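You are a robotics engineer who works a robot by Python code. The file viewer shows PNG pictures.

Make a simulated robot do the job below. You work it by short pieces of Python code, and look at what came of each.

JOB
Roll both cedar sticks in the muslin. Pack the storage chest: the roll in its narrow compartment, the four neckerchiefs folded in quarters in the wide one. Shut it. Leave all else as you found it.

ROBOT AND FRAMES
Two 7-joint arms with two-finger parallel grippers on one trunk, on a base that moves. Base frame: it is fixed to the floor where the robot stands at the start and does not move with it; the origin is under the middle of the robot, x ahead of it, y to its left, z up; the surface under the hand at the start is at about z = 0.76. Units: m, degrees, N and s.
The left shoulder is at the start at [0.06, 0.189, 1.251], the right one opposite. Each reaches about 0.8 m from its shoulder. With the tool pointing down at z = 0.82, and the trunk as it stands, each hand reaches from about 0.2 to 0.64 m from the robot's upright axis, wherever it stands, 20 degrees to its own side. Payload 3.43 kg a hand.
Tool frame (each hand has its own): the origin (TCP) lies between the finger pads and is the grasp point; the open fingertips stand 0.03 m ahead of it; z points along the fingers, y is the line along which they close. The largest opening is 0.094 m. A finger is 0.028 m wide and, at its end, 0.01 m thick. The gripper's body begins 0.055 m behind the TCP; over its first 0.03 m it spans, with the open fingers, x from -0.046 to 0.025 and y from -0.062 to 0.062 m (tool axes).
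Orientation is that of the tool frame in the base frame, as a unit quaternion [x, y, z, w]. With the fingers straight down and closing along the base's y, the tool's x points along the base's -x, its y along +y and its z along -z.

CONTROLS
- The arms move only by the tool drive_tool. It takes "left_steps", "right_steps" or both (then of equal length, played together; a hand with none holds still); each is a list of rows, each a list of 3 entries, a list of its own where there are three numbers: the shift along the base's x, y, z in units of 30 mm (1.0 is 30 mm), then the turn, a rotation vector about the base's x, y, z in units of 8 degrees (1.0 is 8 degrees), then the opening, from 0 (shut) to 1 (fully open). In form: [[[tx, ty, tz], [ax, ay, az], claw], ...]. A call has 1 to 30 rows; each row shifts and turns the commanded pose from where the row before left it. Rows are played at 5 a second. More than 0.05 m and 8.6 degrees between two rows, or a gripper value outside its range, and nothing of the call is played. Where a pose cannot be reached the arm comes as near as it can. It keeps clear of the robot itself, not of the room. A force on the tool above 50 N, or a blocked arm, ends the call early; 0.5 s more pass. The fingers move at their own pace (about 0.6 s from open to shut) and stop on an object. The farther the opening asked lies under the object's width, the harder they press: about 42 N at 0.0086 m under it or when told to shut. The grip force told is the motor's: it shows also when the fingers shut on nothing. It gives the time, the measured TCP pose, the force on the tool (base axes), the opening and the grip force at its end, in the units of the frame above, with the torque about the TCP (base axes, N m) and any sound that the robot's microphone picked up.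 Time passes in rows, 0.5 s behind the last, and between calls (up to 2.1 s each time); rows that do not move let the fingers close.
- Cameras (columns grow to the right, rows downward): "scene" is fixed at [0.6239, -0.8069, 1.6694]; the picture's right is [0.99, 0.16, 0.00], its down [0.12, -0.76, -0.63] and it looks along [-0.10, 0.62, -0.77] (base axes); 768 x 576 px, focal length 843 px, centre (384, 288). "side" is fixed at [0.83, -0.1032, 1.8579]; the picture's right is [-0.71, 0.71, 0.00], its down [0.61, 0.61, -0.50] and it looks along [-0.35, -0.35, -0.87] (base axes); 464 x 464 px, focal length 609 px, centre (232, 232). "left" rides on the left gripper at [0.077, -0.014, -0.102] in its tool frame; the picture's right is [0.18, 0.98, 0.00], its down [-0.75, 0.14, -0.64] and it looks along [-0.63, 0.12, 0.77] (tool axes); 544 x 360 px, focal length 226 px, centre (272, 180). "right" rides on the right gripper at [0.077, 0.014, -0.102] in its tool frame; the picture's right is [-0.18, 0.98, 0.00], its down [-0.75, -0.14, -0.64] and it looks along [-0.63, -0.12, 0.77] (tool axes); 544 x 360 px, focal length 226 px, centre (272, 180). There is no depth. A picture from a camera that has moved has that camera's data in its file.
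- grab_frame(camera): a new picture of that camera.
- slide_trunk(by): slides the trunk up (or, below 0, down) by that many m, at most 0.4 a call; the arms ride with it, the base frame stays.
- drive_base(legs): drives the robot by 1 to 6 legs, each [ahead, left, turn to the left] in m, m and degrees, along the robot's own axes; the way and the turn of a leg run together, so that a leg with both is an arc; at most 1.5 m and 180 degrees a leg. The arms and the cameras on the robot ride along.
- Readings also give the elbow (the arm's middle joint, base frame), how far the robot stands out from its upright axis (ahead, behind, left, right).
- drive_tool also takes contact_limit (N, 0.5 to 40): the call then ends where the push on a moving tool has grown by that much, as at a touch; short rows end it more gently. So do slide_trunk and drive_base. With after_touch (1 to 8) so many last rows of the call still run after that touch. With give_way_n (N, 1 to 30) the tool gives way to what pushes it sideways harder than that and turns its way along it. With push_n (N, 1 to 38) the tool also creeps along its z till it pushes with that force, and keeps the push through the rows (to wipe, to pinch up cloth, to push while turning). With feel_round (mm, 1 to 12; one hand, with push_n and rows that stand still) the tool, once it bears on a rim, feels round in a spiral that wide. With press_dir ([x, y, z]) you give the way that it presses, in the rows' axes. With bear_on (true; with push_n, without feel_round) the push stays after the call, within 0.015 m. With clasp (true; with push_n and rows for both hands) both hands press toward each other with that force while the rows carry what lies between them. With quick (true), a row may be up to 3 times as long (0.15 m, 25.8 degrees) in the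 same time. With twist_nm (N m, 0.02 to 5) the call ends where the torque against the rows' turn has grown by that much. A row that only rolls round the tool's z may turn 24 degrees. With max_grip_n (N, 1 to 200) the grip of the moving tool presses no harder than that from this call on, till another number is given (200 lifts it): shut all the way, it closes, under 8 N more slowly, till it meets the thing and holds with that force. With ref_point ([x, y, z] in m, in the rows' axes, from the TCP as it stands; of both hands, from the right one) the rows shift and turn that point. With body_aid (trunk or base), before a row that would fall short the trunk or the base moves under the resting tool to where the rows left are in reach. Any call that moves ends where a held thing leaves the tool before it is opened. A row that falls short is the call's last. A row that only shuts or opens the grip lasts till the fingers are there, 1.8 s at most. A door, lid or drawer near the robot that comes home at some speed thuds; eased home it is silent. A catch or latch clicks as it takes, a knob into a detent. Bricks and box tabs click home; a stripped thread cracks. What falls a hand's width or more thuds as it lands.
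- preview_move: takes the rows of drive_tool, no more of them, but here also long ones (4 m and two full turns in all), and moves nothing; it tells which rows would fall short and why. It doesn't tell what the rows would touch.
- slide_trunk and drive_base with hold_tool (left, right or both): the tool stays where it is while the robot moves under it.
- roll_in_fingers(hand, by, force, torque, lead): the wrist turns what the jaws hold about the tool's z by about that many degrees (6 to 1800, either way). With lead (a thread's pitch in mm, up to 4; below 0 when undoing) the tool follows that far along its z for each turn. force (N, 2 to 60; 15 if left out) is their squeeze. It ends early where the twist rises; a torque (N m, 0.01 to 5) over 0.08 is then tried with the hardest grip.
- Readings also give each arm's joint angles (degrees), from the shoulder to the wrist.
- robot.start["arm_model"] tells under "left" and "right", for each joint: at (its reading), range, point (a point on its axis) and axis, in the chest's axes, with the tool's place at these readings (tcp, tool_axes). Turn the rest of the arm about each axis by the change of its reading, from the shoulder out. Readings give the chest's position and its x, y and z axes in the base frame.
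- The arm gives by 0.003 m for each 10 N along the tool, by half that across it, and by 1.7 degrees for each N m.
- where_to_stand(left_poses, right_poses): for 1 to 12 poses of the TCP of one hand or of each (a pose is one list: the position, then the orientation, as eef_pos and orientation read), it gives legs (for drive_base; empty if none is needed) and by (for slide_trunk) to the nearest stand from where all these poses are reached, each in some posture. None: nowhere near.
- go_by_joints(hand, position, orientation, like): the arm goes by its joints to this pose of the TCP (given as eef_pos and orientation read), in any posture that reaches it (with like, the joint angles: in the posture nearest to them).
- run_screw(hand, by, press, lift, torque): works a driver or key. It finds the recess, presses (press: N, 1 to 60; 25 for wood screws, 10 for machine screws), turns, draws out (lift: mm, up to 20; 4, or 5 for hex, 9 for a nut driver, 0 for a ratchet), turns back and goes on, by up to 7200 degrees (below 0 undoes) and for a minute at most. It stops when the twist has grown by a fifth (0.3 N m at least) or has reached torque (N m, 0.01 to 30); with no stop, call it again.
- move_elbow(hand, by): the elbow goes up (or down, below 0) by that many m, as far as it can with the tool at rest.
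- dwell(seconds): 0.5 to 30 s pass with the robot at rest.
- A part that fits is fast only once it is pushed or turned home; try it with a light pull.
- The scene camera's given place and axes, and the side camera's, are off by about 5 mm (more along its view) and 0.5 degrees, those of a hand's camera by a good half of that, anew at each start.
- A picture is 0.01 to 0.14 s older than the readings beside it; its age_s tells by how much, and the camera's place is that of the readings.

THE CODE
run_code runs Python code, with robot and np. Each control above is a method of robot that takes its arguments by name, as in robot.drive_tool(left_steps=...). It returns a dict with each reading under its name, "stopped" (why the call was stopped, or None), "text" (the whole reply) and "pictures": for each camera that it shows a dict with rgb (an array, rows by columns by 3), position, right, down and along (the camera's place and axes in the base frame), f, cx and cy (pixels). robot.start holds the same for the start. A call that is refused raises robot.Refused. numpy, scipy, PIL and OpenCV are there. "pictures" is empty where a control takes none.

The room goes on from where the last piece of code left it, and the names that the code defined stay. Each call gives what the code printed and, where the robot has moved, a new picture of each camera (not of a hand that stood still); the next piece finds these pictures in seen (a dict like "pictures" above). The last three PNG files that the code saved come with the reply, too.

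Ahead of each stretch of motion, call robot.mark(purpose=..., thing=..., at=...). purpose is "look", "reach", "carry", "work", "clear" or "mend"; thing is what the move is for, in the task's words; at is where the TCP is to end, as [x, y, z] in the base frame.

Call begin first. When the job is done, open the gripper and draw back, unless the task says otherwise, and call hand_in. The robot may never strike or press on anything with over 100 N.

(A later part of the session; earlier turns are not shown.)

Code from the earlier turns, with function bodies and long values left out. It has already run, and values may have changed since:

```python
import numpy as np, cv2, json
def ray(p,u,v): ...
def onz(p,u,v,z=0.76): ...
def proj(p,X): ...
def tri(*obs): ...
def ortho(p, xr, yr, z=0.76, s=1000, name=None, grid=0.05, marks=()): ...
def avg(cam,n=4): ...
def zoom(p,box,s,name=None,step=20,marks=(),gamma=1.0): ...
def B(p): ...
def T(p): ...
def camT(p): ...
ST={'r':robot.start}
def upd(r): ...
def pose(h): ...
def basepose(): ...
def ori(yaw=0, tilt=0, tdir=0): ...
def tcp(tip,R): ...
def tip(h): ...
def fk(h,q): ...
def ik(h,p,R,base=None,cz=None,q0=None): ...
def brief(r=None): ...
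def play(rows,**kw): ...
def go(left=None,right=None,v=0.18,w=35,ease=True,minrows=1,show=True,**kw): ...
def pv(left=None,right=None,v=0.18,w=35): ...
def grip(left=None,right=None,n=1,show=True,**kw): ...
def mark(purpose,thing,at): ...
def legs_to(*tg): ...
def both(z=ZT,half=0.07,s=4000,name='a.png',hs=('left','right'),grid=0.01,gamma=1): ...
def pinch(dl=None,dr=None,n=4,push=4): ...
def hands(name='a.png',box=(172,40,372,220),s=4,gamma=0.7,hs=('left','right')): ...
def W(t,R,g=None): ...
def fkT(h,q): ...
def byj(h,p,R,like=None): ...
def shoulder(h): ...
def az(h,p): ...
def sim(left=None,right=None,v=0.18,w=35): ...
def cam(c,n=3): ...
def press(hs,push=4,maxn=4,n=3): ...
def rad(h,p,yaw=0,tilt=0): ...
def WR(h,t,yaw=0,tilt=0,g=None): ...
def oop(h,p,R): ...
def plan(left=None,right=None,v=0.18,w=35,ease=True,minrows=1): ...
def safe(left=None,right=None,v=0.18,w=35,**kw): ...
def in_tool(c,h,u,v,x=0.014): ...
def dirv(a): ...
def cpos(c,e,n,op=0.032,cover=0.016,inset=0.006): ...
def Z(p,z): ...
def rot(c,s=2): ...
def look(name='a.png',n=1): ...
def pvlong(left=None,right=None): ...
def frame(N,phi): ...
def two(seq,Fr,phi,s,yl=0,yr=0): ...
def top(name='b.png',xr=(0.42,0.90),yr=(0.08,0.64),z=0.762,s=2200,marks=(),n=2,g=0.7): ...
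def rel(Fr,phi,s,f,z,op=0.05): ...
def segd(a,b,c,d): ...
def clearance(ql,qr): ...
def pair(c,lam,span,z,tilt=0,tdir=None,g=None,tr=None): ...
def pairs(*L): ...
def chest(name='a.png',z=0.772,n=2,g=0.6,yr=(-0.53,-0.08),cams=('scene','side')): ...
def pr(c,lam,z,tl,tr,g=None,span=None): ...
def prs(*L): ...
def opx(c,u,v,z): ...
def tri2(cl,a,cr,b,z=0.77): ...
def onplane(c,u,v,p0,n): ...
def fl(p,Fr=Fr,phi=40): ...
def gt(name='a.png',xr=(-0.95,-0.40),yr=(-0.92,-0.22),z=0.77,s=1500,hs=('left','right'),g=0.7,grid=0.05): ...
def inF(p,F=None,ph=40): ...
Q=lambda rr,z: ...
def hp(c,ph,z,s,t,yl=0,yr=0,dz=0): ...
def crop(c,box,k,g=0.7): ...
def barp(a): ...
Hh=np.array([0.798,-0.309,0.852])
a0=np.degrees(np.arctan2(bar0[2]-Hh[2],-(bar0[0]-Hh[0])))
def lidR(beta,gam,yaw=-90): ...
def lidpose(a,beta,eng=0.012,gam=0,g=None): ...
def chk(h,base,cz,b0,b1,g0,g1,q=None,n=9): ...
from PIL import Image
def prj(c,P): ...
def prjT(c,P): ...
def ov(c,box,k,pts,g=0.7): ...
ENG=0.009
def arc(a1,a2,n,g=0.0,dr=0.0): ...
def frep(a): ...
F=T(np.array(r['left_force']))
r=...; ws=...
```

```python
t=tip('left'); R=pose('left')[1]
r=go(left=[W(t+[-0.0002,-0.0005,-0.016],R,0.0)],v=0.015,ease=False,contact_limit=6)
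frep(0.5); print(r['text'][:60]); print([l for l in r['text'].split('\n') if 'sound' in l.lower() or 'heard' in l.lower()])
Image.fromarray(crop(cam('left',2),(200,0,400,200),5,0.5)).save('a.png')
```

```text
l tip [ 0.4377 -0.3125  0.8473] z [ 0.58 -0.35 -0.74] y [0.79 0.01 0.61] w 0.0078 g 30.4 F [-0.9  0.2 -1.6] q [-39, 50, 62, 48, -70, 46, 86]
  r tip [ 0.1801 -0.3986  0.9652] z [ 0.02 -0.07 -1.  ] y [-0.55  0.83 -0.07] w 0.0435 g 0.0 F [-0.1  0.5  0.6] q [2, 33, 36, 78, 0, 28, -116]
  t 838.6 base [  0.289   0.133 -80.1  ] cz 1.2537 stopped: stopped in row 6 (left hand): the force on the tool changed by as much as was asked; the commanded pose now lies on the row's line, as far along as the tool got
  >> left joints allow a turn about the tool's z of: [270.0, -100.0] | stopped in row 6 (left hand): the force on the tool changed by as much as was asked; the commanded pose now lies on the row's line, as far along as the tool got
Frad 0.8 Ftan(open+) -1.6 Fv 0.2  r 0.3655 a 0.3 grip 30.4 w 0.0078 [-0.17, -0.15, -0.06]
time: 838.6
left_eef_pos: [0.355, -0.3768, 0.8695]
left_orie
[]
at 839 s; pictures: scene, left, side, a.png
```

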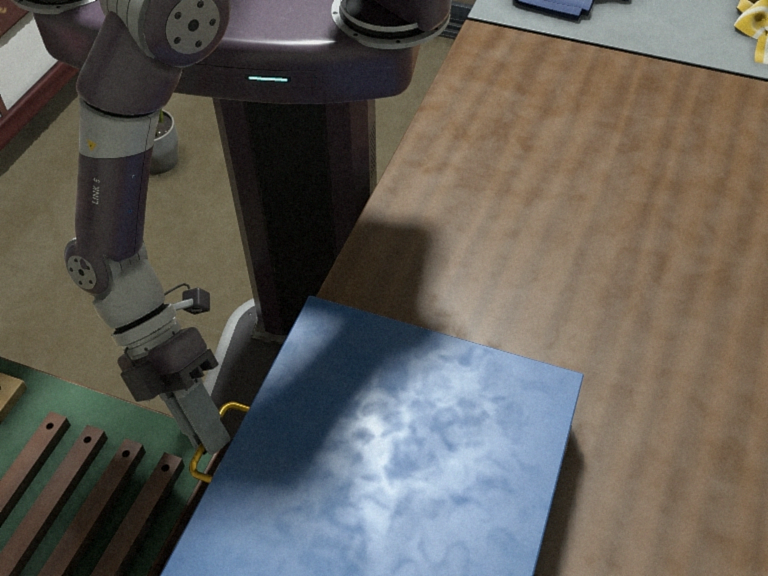

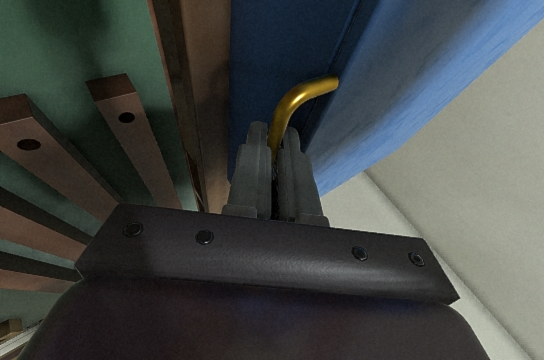

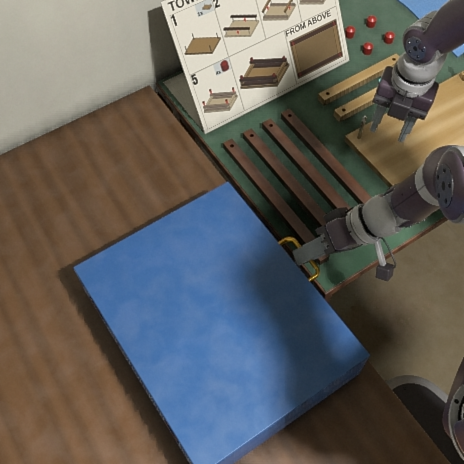

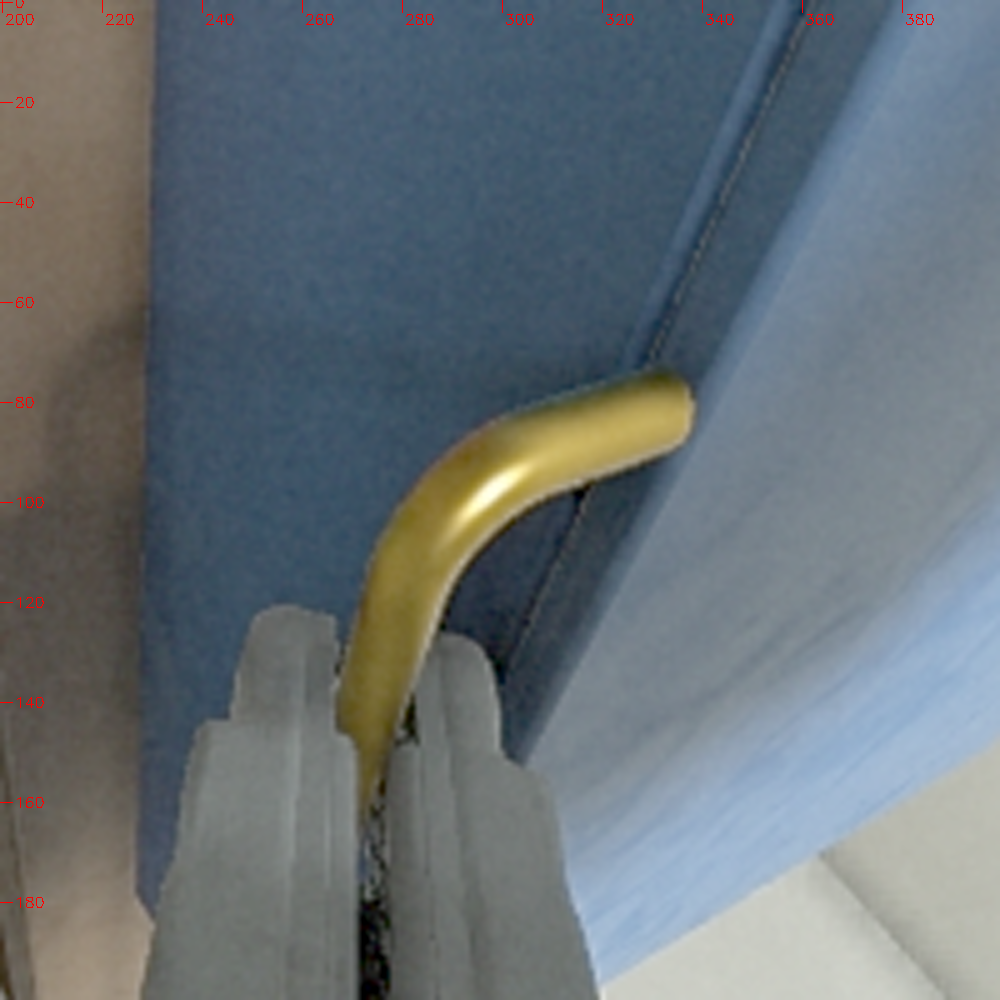

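```python
t=tip('left'); R=pose('left')[1]
p1=t-0.002*R[:,1]; p2=p1-0.035*R[:,2]; p3=p1-0.09*R[:,2]+np.array([0,0,0.01]); p4=np.array([0.37,-0.27,1.0])
pv(left=[W(p1,R,0.017),W(p2,R,0.017),W(p3,R,0.04),W(p4,R,0.07)],v=[0.01,0.08,0.15,0.18])
mark('clear','lid handle of the storage chest',tcp(p4,R))
r=go(left=[W(p1,R,0.017)],v=0.01,minrows=2,ease=False,max_grip_n=200)
print(r['left_width'])
if not r['stopped'] and r['left_width']>0.012:
    r=safe(left=[W(p2,R,0.017),W(p3,R,0.04),W(p4,R,0.07)],v=[0.08,0.15,0.18])
print([l for l in r['text'].split('\n') if 'sound' in l.lower() or 'heard' in l.lower()])
```

```text
9 rows: every row is in reach
  l tip [ 0.4379 -0.3115  0.8455] z [ 0.57 -0.34 -0.74] y [ 0.79 -0.    0.61] w 0.0168 g 0.0 F [-0.6  0.5 -0.6] q [-39, 50, 62, 48, -71, 45, 85]
  r tip [ 0.1801 -0.3987  0.9651] z [ 0.02 -0.07 -1.  ] y [-0.55  0.83 -0.07] w 0.0435 g 0.0 F [-0.1  0.5  0.6] q [2, 33, 36, 78, 0, 28, -116]
  t 840.3 base [  0.289   0.133 -80.1  ] cz 1.2538 stopped: None
  >> left joints allow a turn about the tool's z of: [270.0, -100.0]
0.0168
  l tip [ 0.3698 -0.2698  0.9998] z [ 0.58 -0.35 -0.74] y [0.79 0.02 0.61] w 0.0699 g 0.0 F [-0.6  0.4 -0.9] q [-51, 21, 61, 68, -54, 55, 78]
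  r tip [ 0.1801 -0.3988  0.965 ] z [ 0.02 -0.07 -1.  ] y [-0.55  0.83 -0.07] w 0.0435 g 0.0 F [-0.1  0.4  0.5] q [2, 33, 36, 78, 0, 28, -116]
  t 842.4 base [  0.289   0.133 -80.1  ] cz 1.2538 stopped: None
  >> left joints allow a turn about the tool's z of: [260.0, -90.0]
[]
at 842 s; pictures: scene, left, side
```

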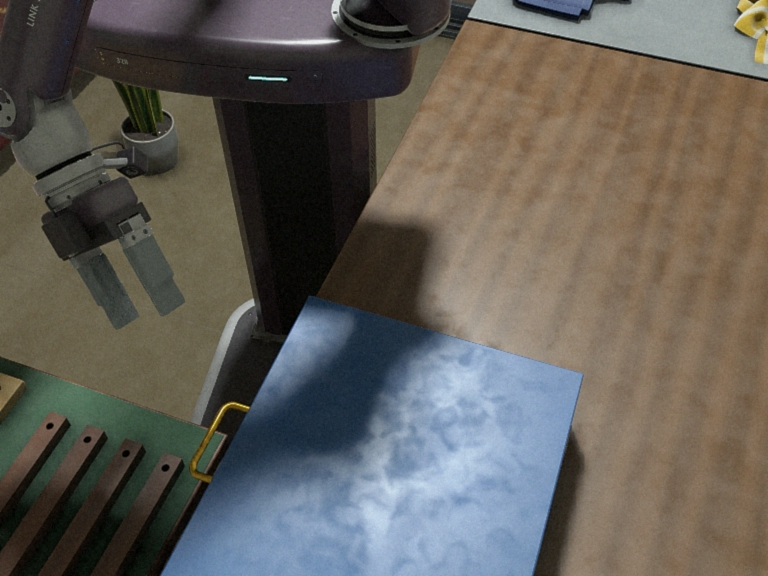

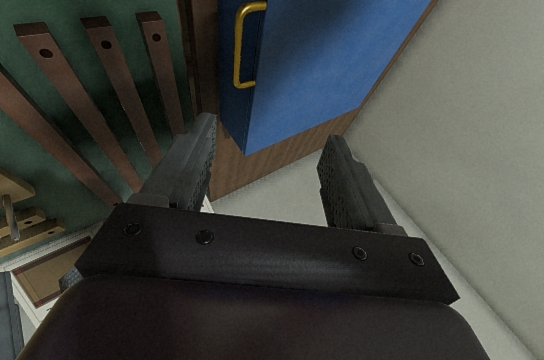

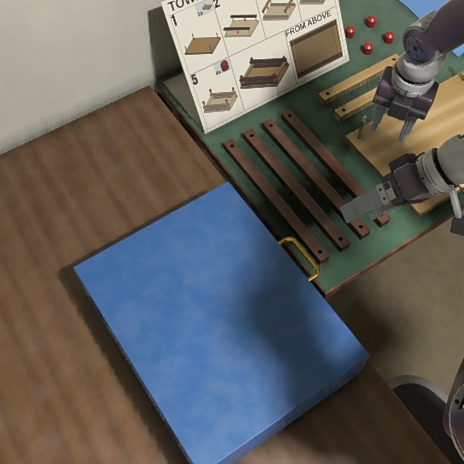

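```python
cs=cam('scene',4); cd=cam('side',4); cl=cam('left',4)
Image.fromarray(crop(cd,(170,310,400,464),5,0.5)).save('a.png')
Image.fromarray(crop(cl,(180,0,340,180),5,0.5)).save('b.png')
print('front-left corner',tri((cs,309,296),(cd,369,355)))
print('back-left on z .86',onplane(cs,583,374,0.86),' back-right',onplane(cd,74,269,0.86),' front-right',onplane(cd,229,182,0.86))
print(tri((cd,229,182),(cl,246,155)))
```

```text
front-left corner (array([ 0.4521, -0.0928,  0.8537]), [0.0008, 0.0008])
Traceback (most recent call last):
  File "code233", line 5, in <module>
    print('back-left on z .86',onplane(cs,583,374,0.86),' back-right',onplane(cd,74,269,0.86),' front-right',onplane(cd,229,182,0.86))
                               ~~~~~~~^^^^^^^^^^^^^^^^^
TypeError: onplane() missing 1 required positional argument: 'n'
at 842 s; pictures: a.png, b.png
```

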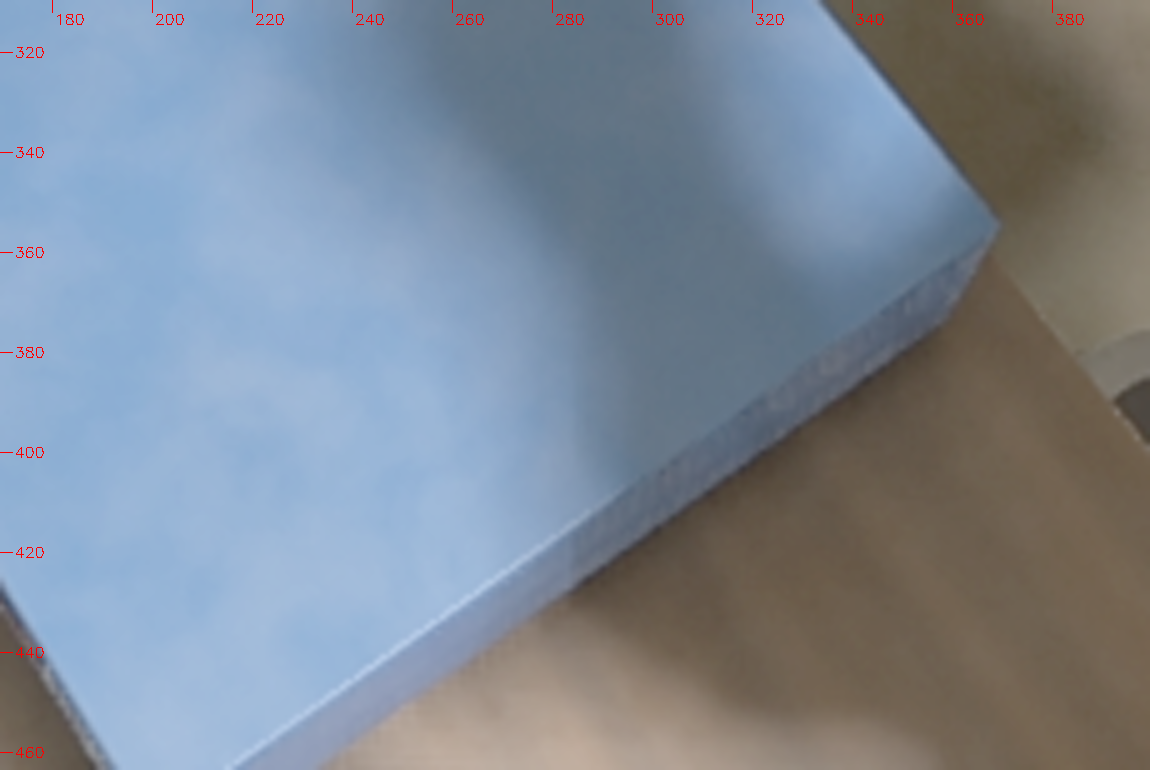

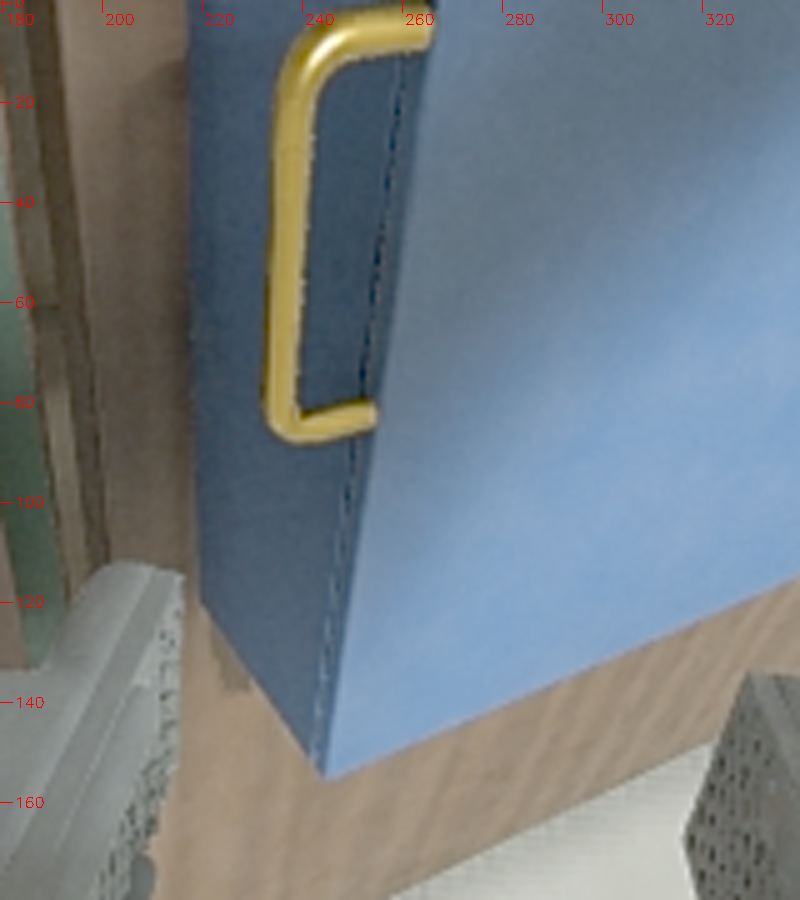

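Request:
hand_in()

```text
Handed in.
```

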